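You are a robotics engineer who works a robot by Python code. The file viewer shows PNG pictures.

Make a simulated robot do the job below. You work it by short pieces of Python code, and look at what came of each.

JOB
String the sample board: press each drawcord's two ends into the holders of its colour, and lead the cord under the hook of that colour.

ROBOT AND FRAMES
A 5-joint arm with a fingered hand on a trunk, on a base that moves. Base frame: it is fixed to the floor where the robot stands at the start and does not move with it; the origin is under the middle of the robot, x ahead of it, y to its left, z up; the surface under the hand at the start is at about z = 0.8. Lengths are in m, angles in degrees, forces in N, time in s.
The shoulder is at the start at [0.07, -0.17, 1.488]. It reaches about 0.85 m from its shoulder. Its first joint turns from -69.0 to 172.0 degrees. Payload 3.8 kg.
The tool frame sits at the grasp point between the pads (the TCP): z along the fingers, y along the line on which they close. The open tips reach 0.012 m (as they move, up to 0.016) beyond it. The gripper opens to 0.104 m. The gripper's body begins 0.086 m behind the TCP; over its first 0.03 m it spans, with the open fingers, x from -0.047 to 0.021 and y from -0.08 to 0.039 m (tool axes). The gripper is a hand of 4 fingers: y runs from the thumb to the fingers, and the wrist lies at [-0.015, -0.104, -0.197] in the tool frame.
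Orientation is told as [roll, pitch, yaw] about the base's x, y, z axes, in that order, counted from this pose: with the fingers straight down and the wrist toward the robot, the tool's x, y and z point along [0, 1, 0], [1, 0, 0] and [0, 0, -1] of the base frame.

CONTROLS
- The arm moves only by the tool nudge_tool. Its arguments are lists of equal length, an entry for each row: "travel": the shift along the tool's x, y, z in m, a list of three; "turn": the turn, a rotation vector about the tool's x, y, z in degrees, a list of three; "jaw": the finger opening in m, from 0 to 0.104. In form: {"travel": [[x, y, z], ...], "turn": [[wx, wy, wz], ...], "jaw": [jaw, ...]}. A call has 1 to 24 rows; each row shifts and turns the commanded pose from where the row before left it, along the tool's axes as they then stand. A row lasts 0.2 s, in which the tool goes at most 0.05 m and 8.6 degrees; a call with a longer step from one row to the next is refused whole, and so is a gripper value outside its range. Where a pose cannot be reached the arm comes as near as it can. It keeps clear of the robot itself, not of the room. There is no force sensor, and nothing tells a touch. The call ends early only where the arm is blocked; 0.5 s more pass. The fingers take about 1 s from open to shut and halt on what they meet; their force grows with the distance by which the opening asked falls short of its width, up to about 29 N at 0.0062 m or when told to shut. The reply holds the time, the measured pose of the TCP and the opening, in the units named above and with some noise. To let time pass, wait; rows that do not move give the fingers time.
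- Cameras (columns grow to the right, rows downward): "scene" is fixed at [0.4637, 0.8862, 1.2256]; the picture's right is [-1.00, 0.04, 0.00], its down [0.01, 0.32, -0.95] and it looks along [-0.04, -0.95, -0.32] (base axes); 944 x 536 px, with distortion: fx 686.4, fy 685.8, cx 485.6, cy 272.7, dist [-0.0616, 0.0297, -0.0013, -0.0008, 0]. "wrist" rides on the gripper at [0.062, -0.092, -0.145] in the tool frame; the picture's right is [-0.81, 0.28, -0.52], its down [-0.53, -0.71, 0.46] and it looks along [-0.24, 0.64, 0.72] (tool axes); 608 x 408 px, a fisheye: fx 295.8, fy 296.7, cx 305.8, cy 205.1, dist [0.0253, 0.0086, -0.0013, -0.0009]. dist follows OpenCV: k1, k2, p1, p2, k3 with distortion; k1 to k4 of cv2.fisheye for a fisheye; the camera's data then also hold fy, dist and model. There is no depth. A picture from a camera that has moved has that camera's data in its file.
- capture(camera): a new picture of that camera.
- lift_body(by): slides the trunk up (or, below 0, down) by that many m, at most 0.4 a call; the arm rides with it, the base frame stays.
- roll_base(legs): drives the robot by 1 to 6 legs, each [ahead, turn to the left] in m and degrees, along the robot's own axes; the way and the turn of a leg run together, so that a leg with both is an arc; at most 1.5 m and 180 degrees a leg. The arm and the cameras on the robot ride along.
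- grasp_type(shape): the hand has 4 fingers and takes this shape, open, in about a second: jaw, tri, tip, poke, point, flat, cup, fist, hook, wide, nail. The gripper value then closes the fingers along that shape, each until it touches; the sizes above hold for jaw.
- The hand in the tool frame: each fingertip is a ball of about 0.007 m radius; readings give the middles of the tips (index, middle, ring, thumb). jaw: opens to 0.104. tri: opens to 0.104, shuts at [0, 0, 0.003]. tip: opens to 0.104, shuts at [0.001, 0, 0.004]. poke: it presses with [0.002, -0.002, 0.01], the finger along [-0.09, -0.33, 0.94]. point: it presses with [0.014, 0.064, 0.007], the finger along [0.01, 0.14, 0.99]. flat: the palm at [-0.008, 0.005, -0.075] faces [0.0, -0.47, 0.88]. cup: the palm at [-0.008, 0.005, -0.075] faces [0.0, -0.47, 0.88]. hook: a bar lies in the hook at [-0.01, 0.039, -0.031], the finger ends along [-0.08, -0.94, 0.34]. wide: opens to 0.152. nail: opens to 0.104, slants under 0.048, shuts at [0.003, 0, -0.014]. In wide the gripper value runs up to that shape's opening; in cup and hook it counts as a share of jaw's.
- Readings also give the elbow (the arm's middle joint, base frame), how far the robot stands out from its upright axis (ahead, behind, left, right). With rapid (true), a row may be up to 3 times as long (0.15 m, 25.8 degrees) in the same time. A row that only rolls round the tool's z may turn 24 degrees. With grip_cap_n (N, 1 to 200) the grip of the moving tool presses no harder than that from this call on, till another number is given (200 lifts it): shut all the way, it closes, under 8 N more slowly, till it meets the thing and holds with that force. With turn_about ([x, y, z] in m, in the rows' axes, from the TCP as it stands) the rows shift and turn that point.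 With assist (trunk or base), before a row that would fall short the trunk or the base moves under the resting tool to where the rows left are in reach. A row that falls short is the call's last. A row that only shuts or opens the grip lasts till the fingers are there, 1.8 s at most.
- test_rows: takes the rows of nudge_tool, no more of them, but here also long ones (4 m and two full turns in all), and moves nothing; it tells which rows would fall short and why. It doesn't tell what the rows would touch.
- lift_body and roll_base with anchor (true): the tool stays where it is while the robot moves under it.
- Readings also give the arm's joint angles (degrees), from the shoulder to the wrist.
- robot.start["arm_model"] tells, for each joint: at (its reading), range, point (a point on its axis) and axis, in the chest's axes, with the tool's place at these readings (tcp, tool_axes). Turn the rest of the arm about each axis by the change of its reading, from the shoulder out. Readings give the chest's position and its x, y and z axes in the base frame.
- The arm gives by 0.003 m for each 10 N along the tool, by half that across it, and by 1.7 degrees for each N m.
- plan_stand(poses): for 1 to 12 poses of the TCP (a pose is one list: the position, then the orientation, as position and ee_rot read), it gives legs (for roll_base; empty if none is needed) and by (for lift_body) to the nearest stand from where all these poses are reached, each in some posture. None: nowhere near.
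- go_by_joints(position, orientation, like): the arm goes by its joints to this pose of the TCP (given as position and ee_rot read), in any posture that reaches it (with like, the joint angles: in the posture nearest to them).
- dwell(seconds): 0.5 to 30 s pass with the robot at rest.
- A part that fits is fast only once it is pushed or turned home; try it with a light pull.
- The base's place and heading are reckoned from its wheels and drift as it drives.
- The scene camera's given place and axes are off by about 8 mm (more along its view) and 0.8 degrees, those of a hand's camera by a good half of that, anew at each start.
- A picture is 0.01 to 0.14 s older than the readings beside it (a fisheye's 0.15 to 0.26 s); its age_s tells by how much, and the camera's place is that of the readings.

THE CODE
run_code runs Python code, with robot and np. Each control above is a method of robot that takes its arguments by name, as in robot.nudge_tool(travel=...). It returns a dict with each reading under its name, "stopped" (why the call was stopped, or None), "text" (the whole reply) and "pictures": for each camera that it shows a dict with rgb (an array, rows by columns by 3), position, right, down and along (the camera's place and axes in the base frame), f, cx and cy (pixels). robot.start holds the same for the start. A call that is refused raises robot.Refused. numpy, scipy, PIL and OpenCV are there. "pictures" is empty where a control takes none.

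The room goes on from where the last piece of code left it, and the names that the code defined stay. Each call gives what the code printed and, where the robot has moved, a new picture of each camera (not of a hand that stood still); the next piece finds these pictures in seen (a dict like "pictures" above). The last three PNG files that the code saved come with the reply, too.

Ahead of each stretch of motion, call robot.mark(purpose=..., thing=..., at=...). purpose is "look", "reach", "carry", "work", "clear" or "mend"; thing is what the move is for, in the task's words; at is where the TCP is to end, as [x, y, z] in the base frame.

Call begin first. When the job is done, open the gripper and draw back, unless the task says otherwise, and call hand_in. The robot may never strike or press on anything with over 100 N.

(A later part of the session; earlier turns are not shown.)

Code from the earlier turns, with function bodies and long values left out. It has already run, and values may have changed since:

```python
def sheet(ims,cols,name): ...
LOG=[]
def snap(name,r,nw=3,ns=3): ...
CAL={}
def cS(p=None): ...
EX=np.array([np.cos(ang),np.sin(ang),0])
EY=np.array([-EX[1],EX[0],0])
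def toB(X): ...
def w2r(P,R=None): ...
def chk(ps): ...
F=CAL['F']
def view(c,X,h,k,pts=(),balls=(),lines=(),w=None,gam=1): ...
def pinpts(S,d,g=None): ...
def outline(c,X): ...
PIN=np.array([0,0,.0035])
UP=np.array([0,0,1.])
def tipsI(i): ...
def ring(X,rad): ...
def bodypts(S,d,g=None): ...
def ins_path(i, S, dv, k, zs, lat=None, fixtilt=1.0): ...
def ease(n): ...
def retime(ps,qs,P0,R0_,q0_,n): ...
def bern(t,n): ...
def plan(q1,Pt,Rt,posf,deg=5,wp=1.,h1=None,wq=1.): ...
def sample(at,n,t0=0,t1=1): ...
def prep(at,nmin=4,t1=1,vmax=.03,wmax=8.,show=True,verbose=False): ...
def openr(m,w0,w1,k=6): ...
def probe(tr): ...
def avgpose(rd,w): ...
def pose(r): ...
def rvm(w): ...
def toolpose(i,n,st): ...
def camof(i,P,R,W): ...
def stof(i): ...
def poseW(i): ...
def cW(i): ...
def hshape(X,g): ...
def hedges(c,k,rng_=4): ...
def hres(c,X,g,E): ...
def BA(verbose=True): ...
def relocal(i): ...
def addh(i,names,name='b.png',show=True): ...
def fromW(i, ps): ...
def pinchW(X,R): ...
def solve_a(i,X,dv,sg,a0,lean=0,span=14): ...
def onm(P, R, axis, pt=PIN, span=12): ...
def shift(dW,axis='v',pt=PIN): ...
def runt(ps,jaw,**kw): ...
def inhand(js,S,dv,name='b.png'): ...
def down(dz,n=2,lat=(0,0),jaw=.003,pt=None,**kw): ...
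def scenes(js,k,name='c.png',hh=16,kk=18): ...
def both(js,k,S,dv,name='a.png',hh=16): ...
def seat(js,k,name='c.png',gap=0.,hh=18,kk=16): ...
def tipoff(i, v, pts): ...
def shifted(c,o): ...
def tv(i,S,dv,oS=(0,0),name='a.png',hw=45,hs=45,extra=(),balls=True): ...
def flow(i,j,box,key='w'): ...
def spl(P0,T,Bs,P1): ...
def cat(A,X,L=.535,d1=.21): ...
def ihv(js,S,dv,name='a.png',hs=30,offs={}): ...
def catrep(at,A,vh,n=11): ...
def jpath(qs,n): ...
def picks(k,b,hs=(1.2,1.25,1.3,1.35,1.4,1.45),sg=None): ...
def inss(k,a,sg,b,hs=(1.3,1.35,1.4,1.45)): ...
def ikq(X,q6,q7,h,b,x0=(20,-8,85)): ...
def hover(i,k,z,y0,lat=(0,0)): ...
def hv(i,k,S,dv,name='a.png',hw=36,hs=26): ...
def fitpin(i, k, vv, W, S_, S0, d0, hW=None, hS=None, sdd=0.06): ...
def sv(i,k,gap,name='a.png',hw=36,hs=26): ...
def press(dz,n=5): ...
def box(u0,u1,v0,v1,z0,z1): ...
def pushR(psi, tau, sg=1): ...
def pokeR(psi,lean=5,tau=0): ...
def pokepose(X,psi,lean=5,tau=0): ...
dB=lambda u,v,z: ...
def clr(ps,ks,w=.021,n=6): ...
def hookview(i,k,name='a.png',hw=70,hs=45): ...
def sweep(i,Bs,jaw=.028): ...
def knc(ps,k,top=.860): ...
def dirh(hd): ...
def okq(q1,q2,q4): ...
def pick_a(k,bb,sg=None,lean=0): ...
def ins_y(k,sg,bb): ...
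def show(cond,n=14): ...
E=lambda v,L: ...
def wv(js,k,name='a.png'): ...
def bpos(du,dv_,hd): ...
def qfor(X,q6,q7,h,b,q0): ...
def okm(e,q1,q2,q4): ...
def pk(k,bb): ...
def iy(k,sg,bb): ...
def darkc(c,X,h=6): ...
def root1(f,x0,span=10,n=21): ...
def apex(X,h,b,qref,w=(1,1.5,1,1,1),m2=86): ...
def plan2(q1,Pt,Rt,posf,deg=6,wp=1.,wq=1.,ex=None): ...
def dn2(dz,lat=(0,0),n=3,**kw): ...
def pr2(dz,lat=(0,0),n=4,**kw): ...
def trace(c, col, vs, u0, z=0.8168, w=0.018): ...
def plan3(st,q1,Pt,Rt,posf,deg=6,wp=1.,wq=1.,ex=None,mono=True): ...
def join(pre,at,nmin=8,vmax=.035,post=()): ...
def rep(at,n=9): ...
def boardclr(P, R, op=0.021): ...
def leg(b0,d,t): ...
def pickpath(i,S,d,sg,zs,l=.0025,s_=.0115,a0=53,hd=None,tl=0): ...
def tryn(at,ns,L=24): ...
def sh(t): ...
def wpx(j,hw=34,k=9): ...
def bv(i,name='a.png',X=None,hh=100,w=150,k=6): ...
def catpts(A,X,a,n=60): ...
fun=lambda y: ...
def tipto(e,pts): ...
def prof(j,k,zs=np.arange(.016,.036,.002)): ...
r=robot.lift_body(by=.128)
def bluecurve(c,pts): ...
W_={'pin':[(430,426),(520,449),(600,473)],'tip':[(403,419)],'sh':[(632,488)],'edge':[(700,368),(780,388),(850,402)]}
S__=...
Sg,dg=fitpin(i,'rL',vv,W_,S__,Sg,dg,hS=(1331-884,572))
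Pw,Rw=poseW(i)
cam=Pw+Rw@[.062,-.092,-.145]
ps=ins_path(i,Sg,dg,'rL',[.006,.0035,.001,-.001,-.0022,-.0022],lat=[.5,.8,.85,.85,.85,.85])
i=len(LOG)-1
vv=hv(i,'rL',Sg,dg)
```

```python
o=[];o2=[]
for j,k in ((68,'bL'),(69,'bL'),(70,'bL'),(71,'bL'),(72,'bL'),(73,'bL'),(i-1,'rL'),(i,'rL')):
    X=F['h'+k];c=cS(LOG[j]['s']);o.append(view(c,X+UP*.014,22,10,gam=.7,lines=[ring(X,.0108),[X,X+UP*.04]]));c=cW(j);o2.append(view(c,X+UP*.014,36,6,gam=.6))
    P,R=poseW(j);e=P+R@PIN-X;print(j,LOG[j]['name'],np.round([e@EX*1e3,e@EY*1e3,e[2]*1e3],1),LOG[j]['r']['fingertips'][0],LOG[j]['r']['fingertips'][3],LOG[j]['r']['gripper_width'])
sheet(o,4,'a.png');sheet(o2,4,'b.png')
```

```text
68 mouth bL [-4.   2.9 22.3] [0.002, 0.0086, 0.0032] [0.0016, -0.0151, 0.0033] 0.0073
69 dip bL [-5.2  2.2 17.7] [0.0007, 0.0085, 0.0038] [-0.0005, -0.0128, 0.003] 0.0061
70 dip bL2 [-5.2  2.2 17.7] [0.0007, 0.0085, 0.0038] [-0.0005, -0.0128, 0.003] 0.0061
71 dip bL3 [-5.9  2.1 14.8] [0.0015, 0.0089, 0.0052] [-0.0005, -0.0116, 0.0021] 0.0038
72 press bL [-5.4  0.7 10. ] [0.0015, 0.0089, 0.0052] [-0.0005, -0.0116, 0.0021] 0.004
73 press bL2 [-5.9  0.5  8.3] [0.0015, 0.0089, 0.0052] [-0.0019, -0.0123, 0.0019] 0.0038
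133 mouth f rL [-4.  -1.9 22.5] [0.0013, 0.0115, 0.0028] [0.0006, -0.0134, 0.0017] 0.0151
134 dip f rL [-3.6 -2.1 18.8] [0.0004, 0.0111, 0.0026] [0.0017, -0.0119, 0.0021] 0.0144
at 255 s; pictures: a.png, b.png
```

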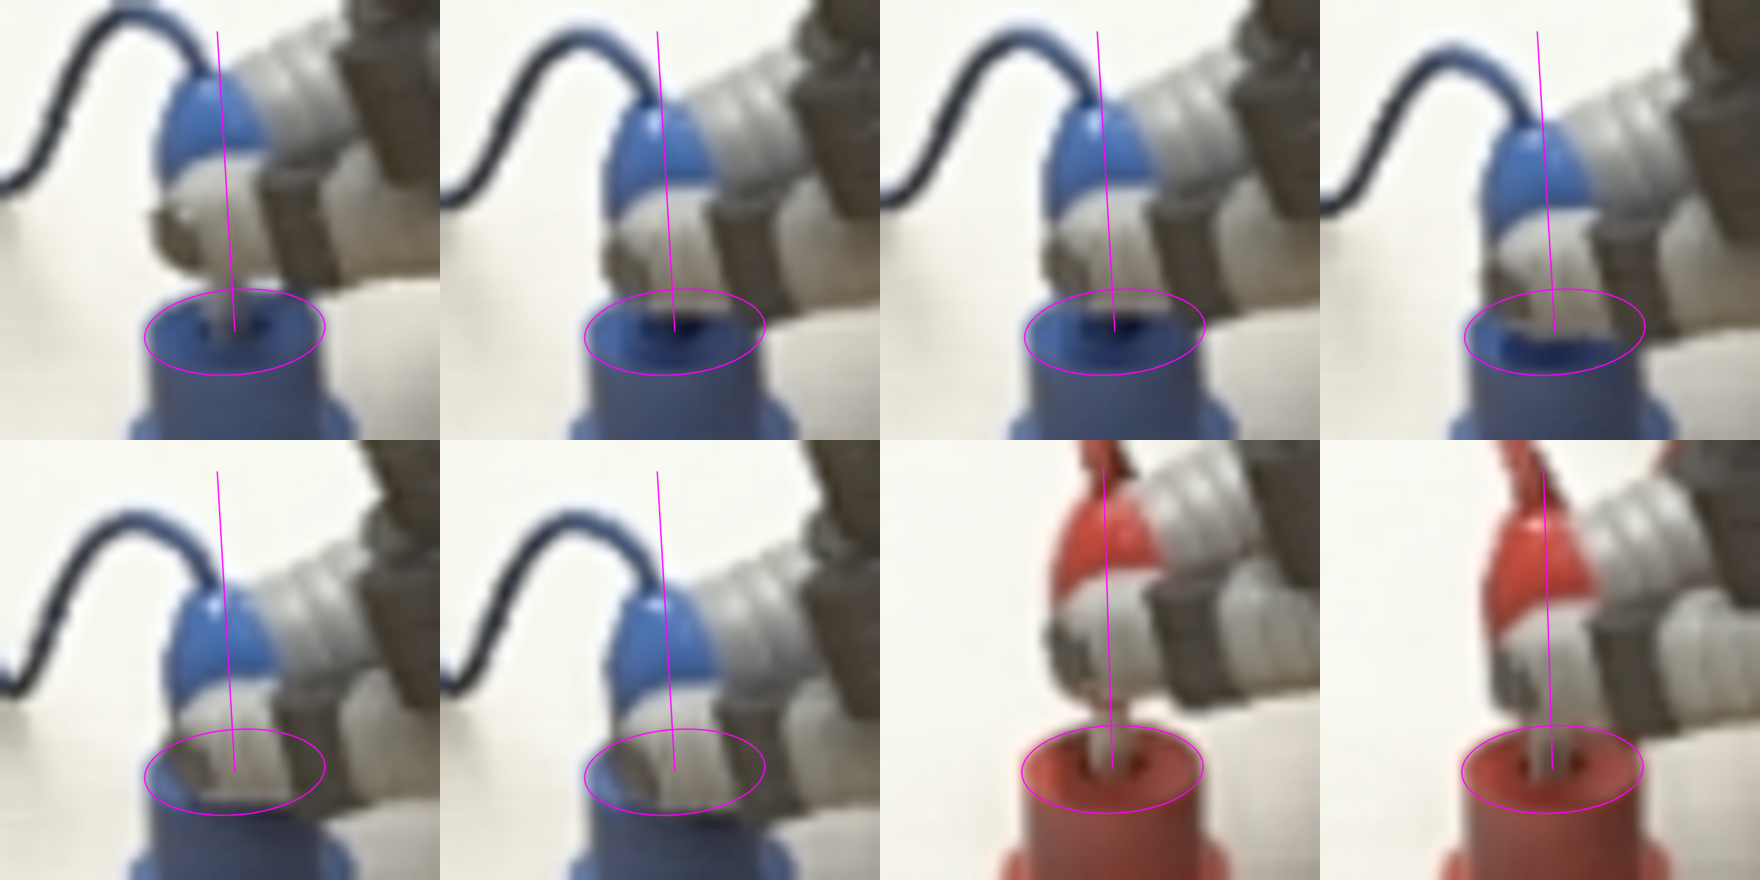

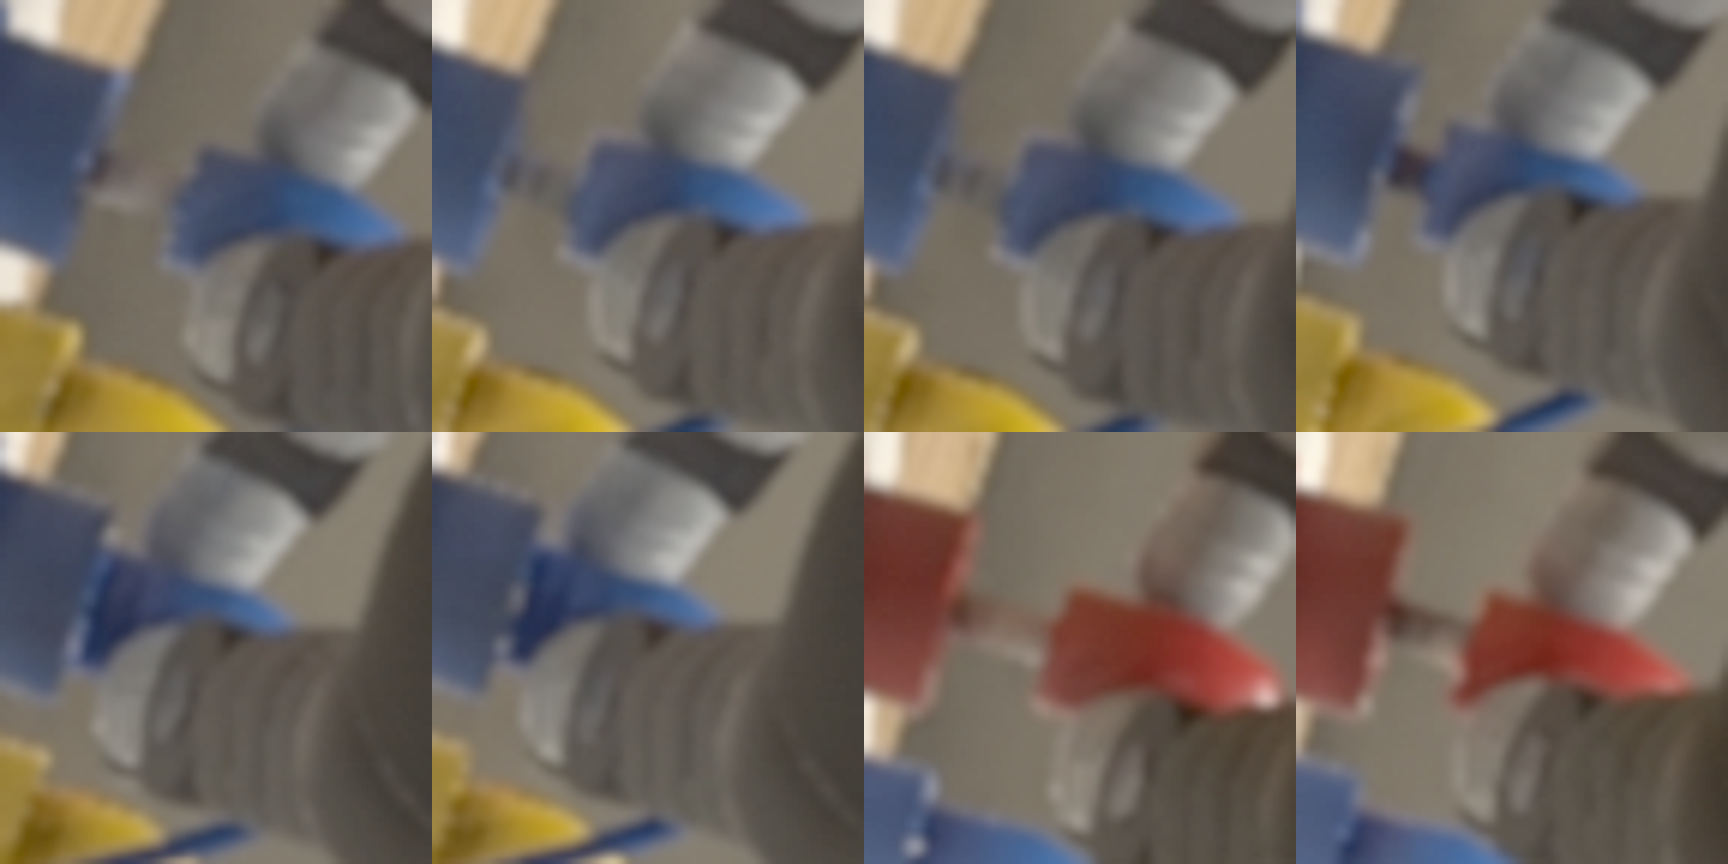

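```python
Pc,Rc=pose(r)
ps=shift([EY*.0006*t-UP*.005*z for t,z in ((.3,0),(.7,.25),(1,.6),(1,1),(1,1))],pt=Sg+dg*.012)
runt(ps,0.,grip_cap_n=18);snap('dip2 f rL',r,nw=4,ns=6);i=len(LOG)-1
CAL['n'][i]=CAL['n'][i-1].copy();vv=sv(i,'rL',.004)
```

```text
turns [0. 0. 0. 0. 0.]
t 256.8 stopped None P [0.476  0.1599 0.845 ] B [-0.0696  0.1897  0.845 ] e [-67.5, -4.2, 82.8] w 0.0089 q [  7.9   8.8  64.6   2.2 -63.6] h 1.3664
["joints allow a turn about the tool's z of: [0.0, 0.0]"]
  err mm [-1.2  0.8 -0.3] deg [ 0.1   0.07 -0.01]
pinch-hole [-4.9 -0.9 13.5] [0.0011, 0.0071, 0.0021] [-0.0026, -0.0047, 0.0004]
at 257 s; pictures: scene, wrist, a.png
```

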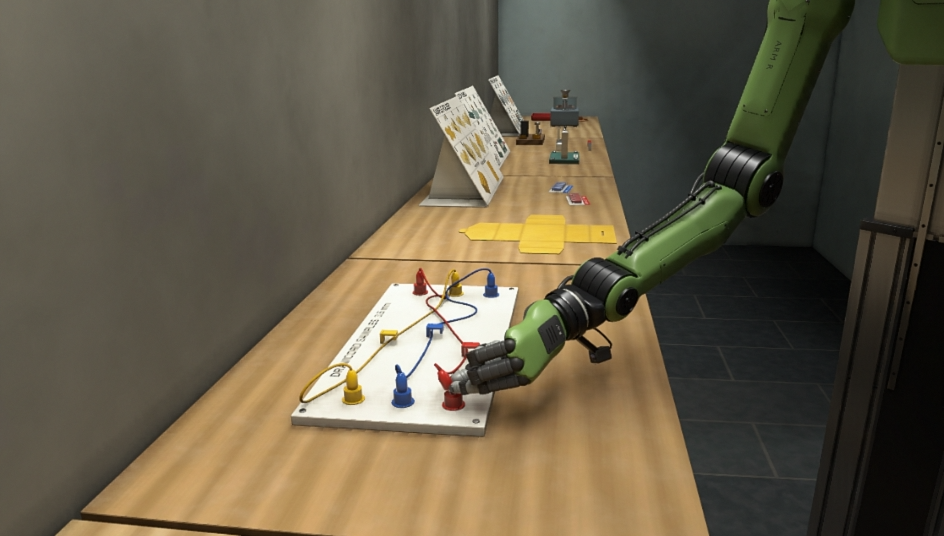

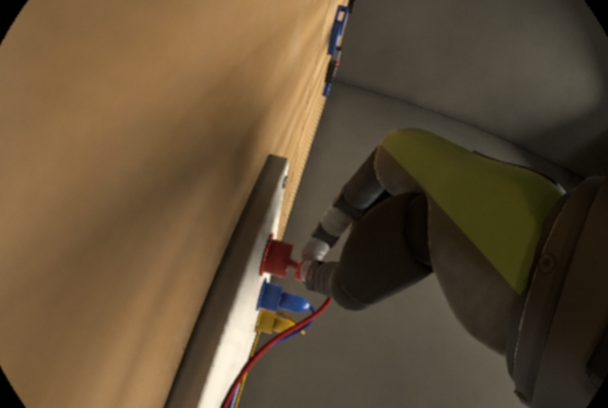

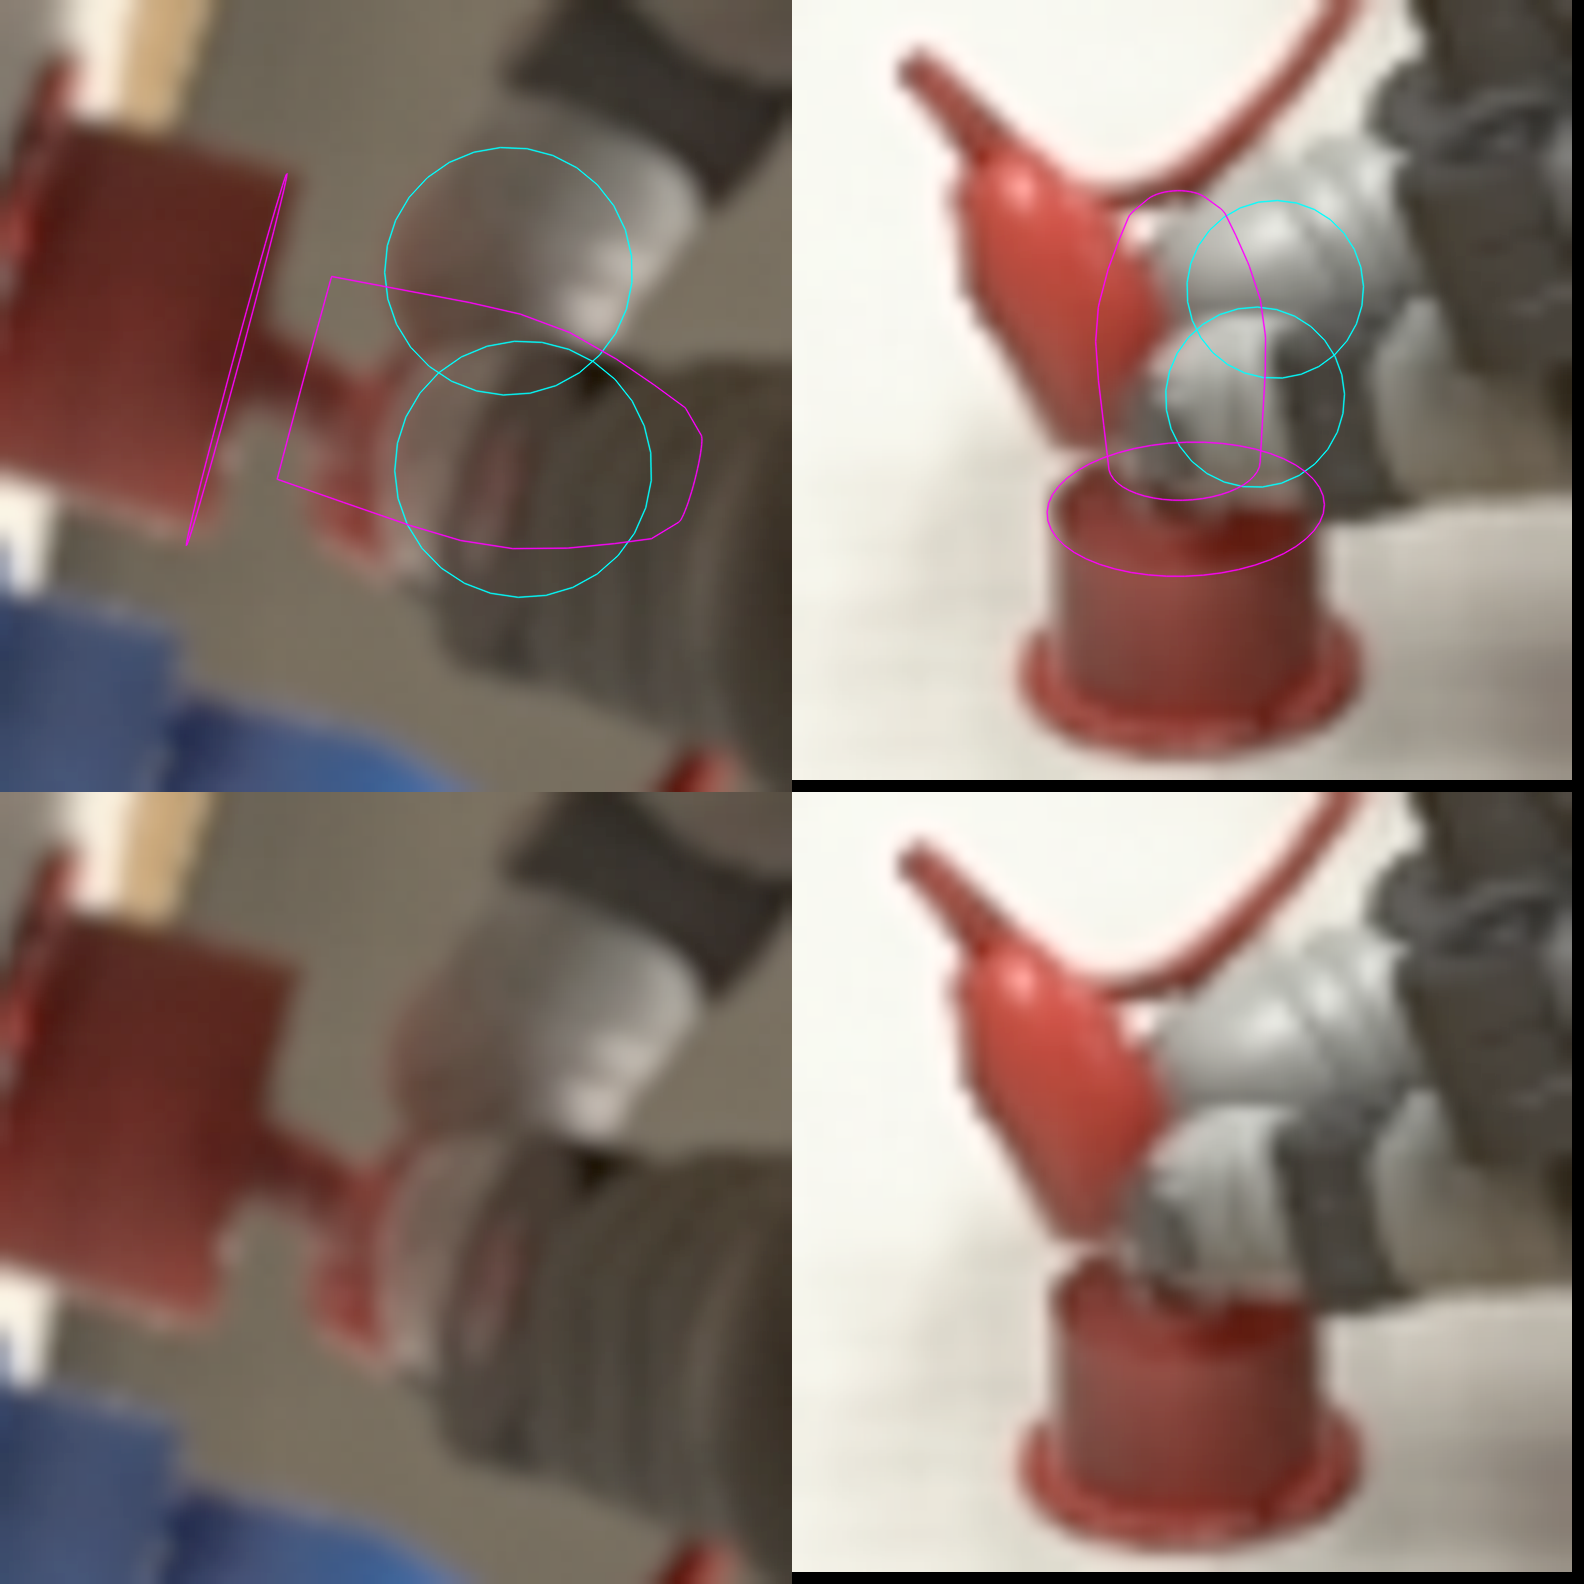

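```python
snap('lean f rL',r,nw=6,ns=6);i=len(LOG)-1;CAL['n'][i]=CAL['n'][i-1].copy();X=F['hrL']
addh(i,['hrL'],show=False)
cw,cs_=cW(i),cS(LOG[i]['s'])
d0_=-UP*np.cos(.45)-EX*np.sin(.45)+EY*.12;d0_/=np.linalg.norm(d0_);S0_=X-d0_*.009
va=view(cw,X+UP*.014,36,12,gam=.6,lines=[outline(cw,bodypts(S0_,d0_)),outline(cw,pinpts(S0_,d0_)),ring(X,.0108)]);vb=view(cs_,X+UP*.014,24,18,gam=.7,lines=[outline(cs_,bodypts(S0_,d0_)),outline(cs_,pinpts(S0_,d0_)),ring(X,.0108)])
sheet([va,vb,view(cw,X+UP*.014,36,12,gam=.5),view(cs_,X+UP*.014,24,18,gam=.7)],2,'a.png')
o=[];o2=[]
for j in (42,43,44,45,46,47,48,49):
    Xy=F['hyL'];c=cS(LOG[j]['s']);o.append(view(c,Xy+UP*.014,22,10,gam=.7,lines=[ring(Xy,.0108),[Xy,Xy+UP*.04]]))
    P,R=poseW(j);e=P+R@PIN-Xy;print(j,LOG[j]['name'],np.round([e@EX*1e3,e@EY*1e3,e[2]*1e3],1),LOG[j]['r']['fingertips'][0],LOG[j]['r']['fingertips'][3],LOG[j]['r']['gripper_width'],round(np.degrees(np.arcsin(-R[2,2]))))
sheet(o,4,'b.png')
```

```text
136 n [ 0.3 -1.1 -1.4 -0.3  0.2 -0. ] {'hrL': 15}
42 in hyL [-6.3  1.7 17.6] [0.0007, 0.0072, 0.004] [0.001, -0.0129, 0.0027] 0.0061 32
43 in2 hyL [-6.4  1.9 15.3] [0.0007, 0.0077, 0.0039] [0.001, -0.0129, 0.0027] 0.0056 32
44 regrip hyL [ 1.2  1.2 18.1] [0.0003, 0.0202, 0.0047] [0.0, -0.0208, 0.0035] 0.0237 32
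45 press hyL [ 2.3  2.1 15.1] [0.0013, 0.0101, 0.0027] [-0.003, -0.0108, 0.0015] 0.0093 31
46 straighten hyL [ 1.   0.2 15.9] [0.0013, 0.0101, 0.0027] [-0.0003, -0.0114, 0.0025] 0.0094 32
47 straighten2 hyL [ 1.2 -1.9 16. ] [0.0013, 0.0101, 0.0027] [0.0012, -0.0106, 0.0019] 0.0093 31
48 press2 hyL [ 1.3 -2.6 14.1] [0.0013, 0.0101, 0.0027] [0.0012, -0.0106, 0.0019] 0.0093 31
49 press3 hyL [ 1.5 -2.7 11.6] [0.0002, 0.0107, 0.0043] [0.0002, -0.0114, 0.0021] 0.0093 31
at 257 s; pictures: a.png, b.png
```

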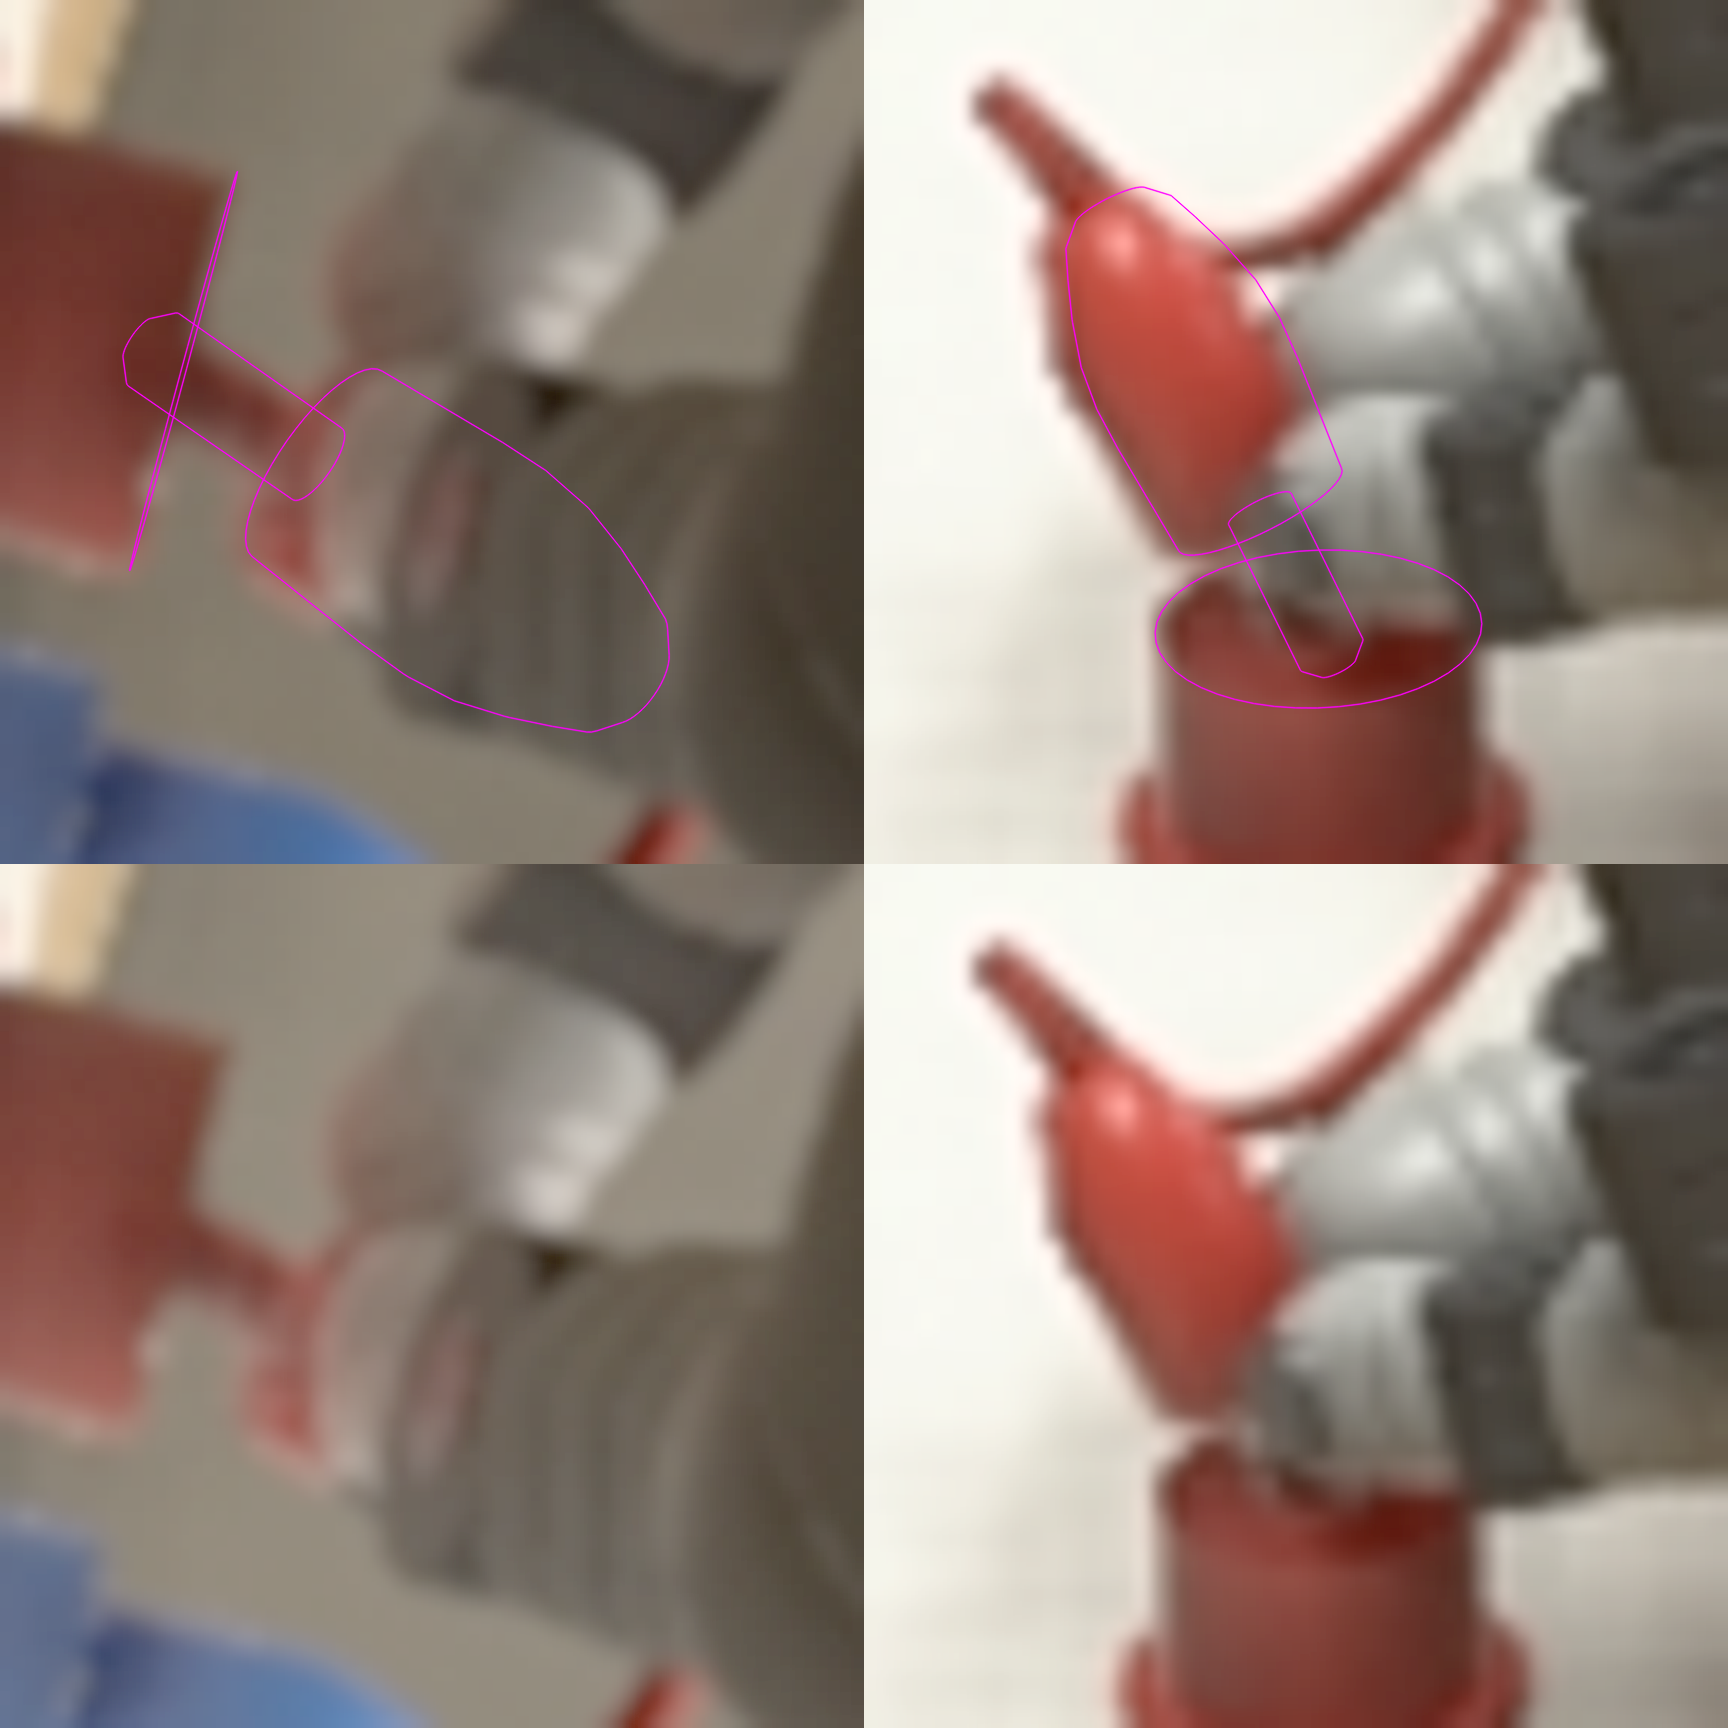

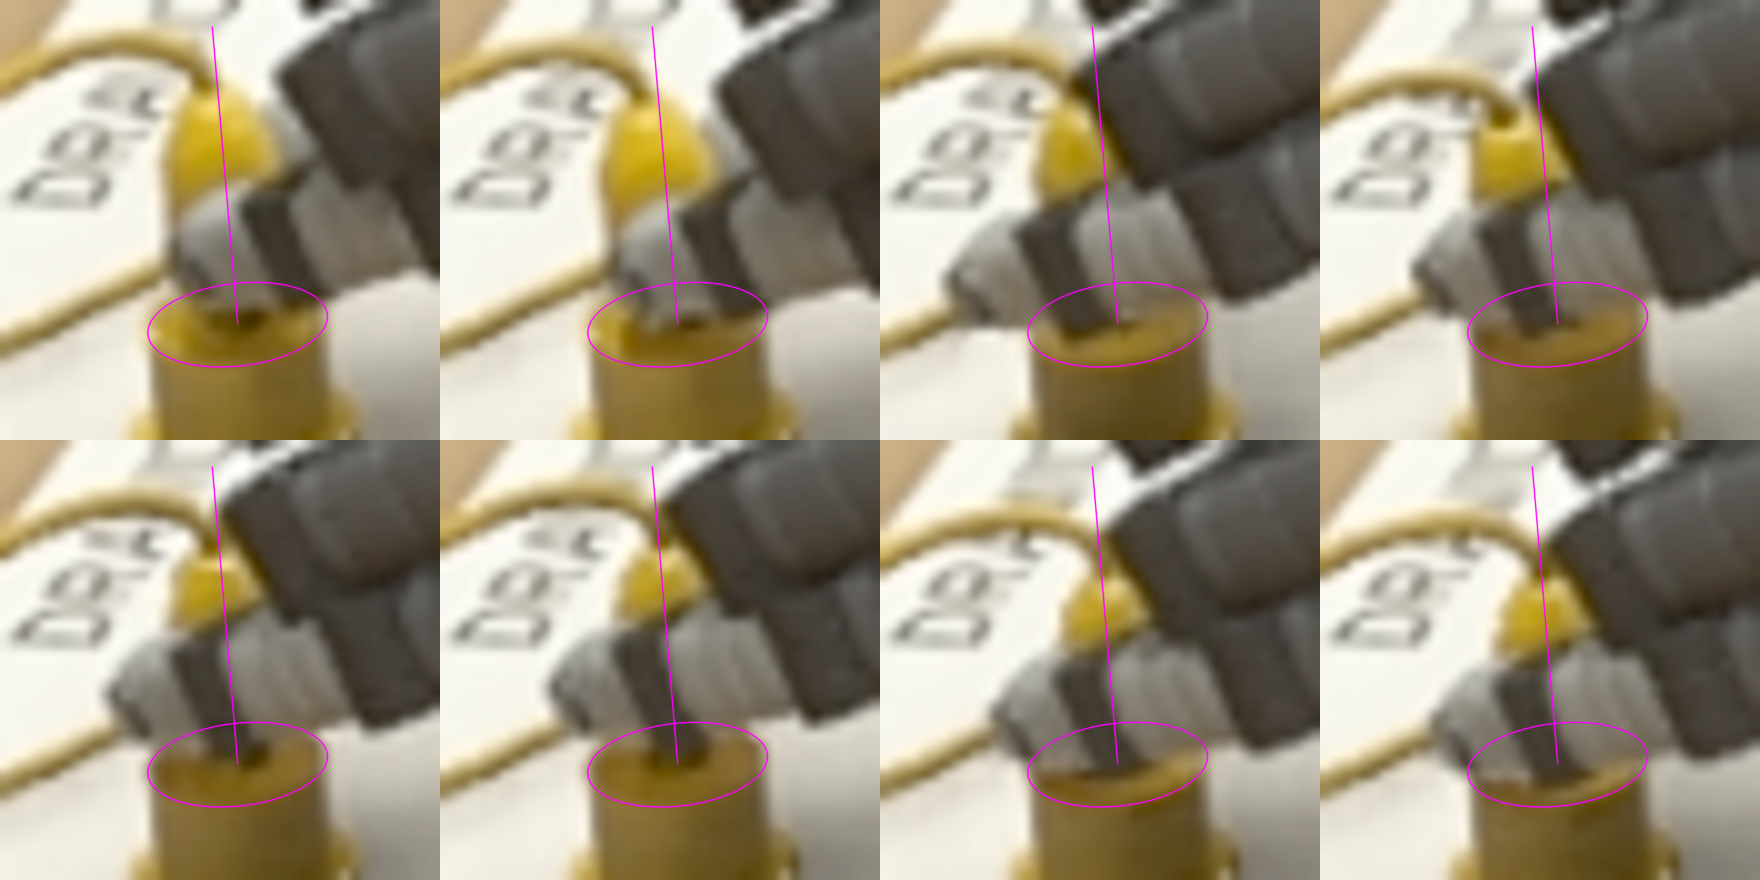

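```python
robot.mark(purpose='mend',thing="red drawcord's left end: grip anew and straighten it in its holder",at=[float(x) for x in w2r(F['hrL']+UP*.019+EX*.008)])
Pc,Rc=pose(r)
runt([(Pc,Rc)]*4,[.012,.016,.021,.026],grip_cap_n=4);snap('open f rL',r,nw=4,ns=6);i=len(LOG)-1;CAL['n'][i]=CAL['n'][i-1].copy()
addh(i,['hrL'],show=False)
def lv(i,S,d,name='a.png'):
    cw,cs_=cW(i),cS(LOG[i]['s']);X=F['hrL'];T_=tipsI(i)[[0,3]]
    o=[view(c,X+UP*.014,h_,k_,gam=.65,lines=[outline(c,bodypts(S,d)),outline(c,pinpts(S,d)),ring(X,.0108),[X,X+UP*.04]],balls=[(t,.007) for t in T_]) for c,h_,k_ in ((cw,36,12),(cs_,24,18))]
    sheet(o+[view(cw,X+UP*.014,36,12,gam=.55),view(cs_,X+UP*.014,24,18,gam=.7)],2,name)
    P,R=poseW(i);e=P+R@PIN-X;print('pinch-hole',np.round([e@EX*1e3,e@EY*1e3,e[2]*1e3],1),'tips',np.round((toB(T_)-toB(X))*1e3,1).tolist());return o
vv=lv(i,S0_,d0_)
```

```text
t 258.7 stopped None P [0.4781 0.1586 0.8433] B [-0.0673  0.1887  0.8433] e [-67.5, -4.1, 82.7] w 0.0254 q [  8.    8.9  64.3   2.3 -63.6] h 1.3655
["joints allow a turn about the tool's z of: [0.0, 0.0]"]
  err mm [ 2.1 -1.3 -1.7] deg [-0.1   0.04 -0.07]
137 n [ 0.2 -0.2 -0.8 -0.   0.4 -0. ] {'hrL': 17}
pinch-hole [-1.9 -1.4 11.4] tips [[-1.8, 18.0, 12.3], [-1.7, -22.6, 9.4]]
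at 259 s; pictures: scene, wrist, a.png
```

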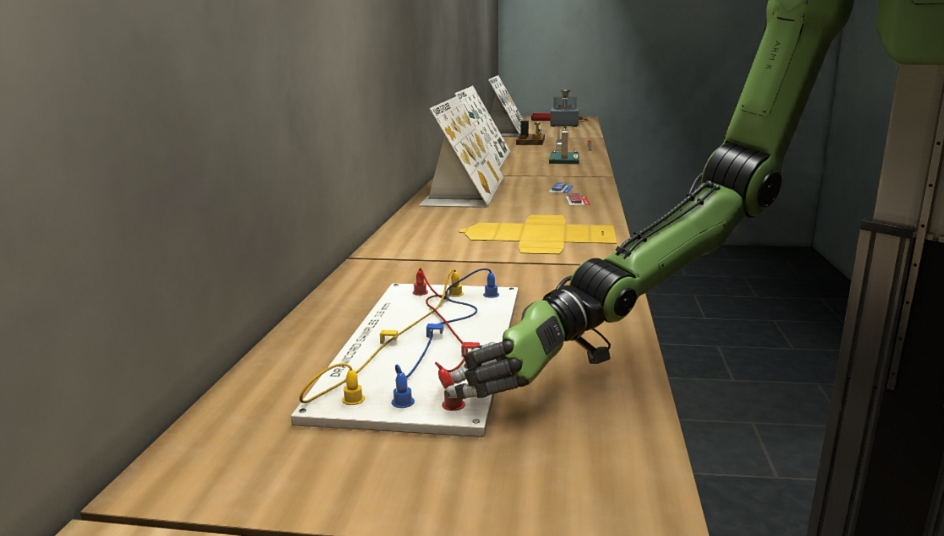

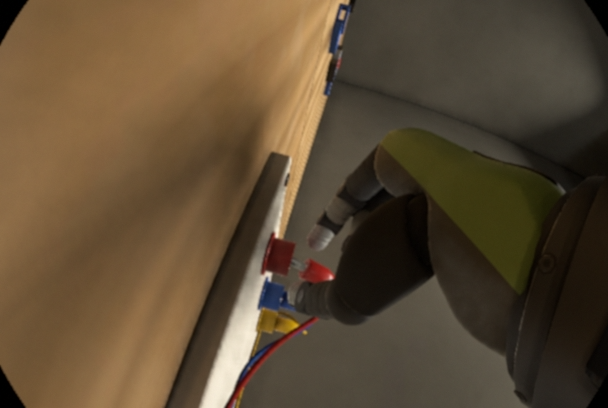

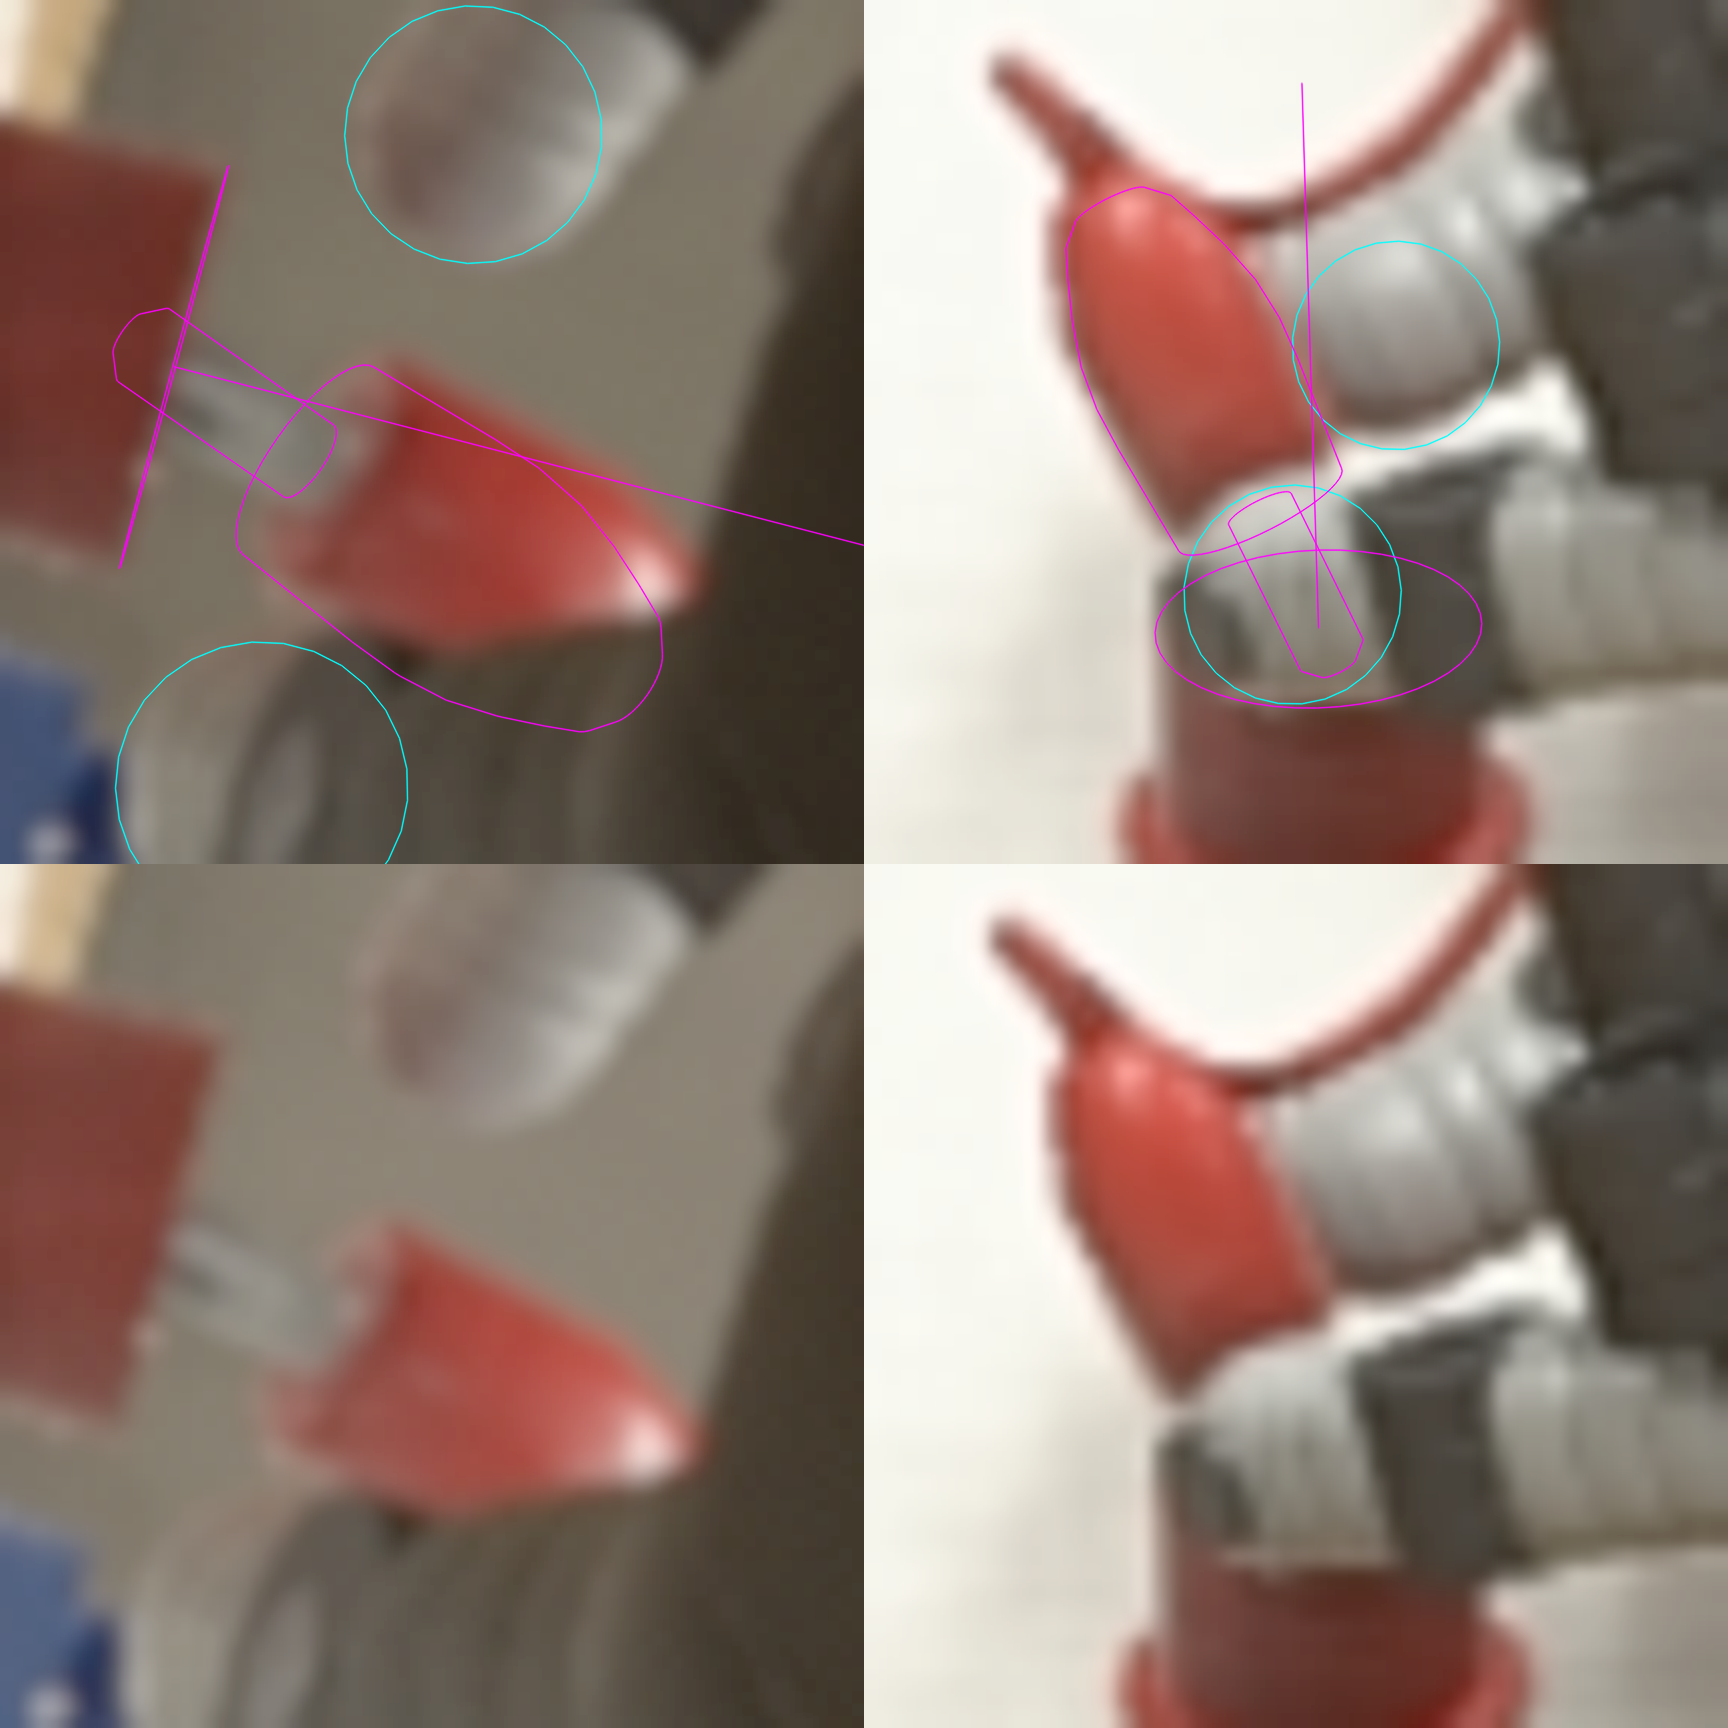

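```python
W_={'sh':[(333,455)],'edge':[(420,366),(500,410),(605,466),(665,530),(440,648),(360,612),(290,575)]}
S__={'tail':[(1100-864,172)],'edge':[(1053-864,235),(1058-864,320),(1100-864,412),(1165-864,520),(1325-864,430),(1285-864,335),(1240-864,240),(1172-864,182)]}
Pw,Rw=poseW(i)
Sx,dx=fitpin(i,'rL',vv,W_,S__,Rw.T@(S0_-Pw),Rw.T@d0_,sdd=.3)
Sl,dl_=Pw+Rw@Sx,Rw@dx;vv=lv(i,Sl,dl_)
for s_ in (0,.0115,.013):print(s_,np.round((toB(Sl-dl_*s_)-toB(F['hrL']))*1e3,1))
print(r['fingertips'])
```

```text
cost 3.2 S [-0.0008  0.0008  0.01  ] d [ 0.9998 -0.0198 -0.0071] pinch s -0.9 axis off [0.1 0.7 6.5]
tip-hole (u,v,z) mm [-0.3  0.1 -1.3] tilt deg [-22.4   1.8]
pinch-hole [-1.9 -1.4 11.4] tips [[-1.8, 18.0, 12.3], [-1.7, -22.6, 9.4]]
0 [ 4.4 -0.3  9.8]
0.0115 [ 8.9 -0.6 20.3]
0.013 [ 9.5 -0.7 21.7]
[[0.0001, 0.0194, 0.0045], [-0.0074, -0.0033, -0.0469], [-0.0256, -0.0066, -0.056], [0.0007, -0.0213, 0.0032]]
at 259 s; pictures: a.png
```

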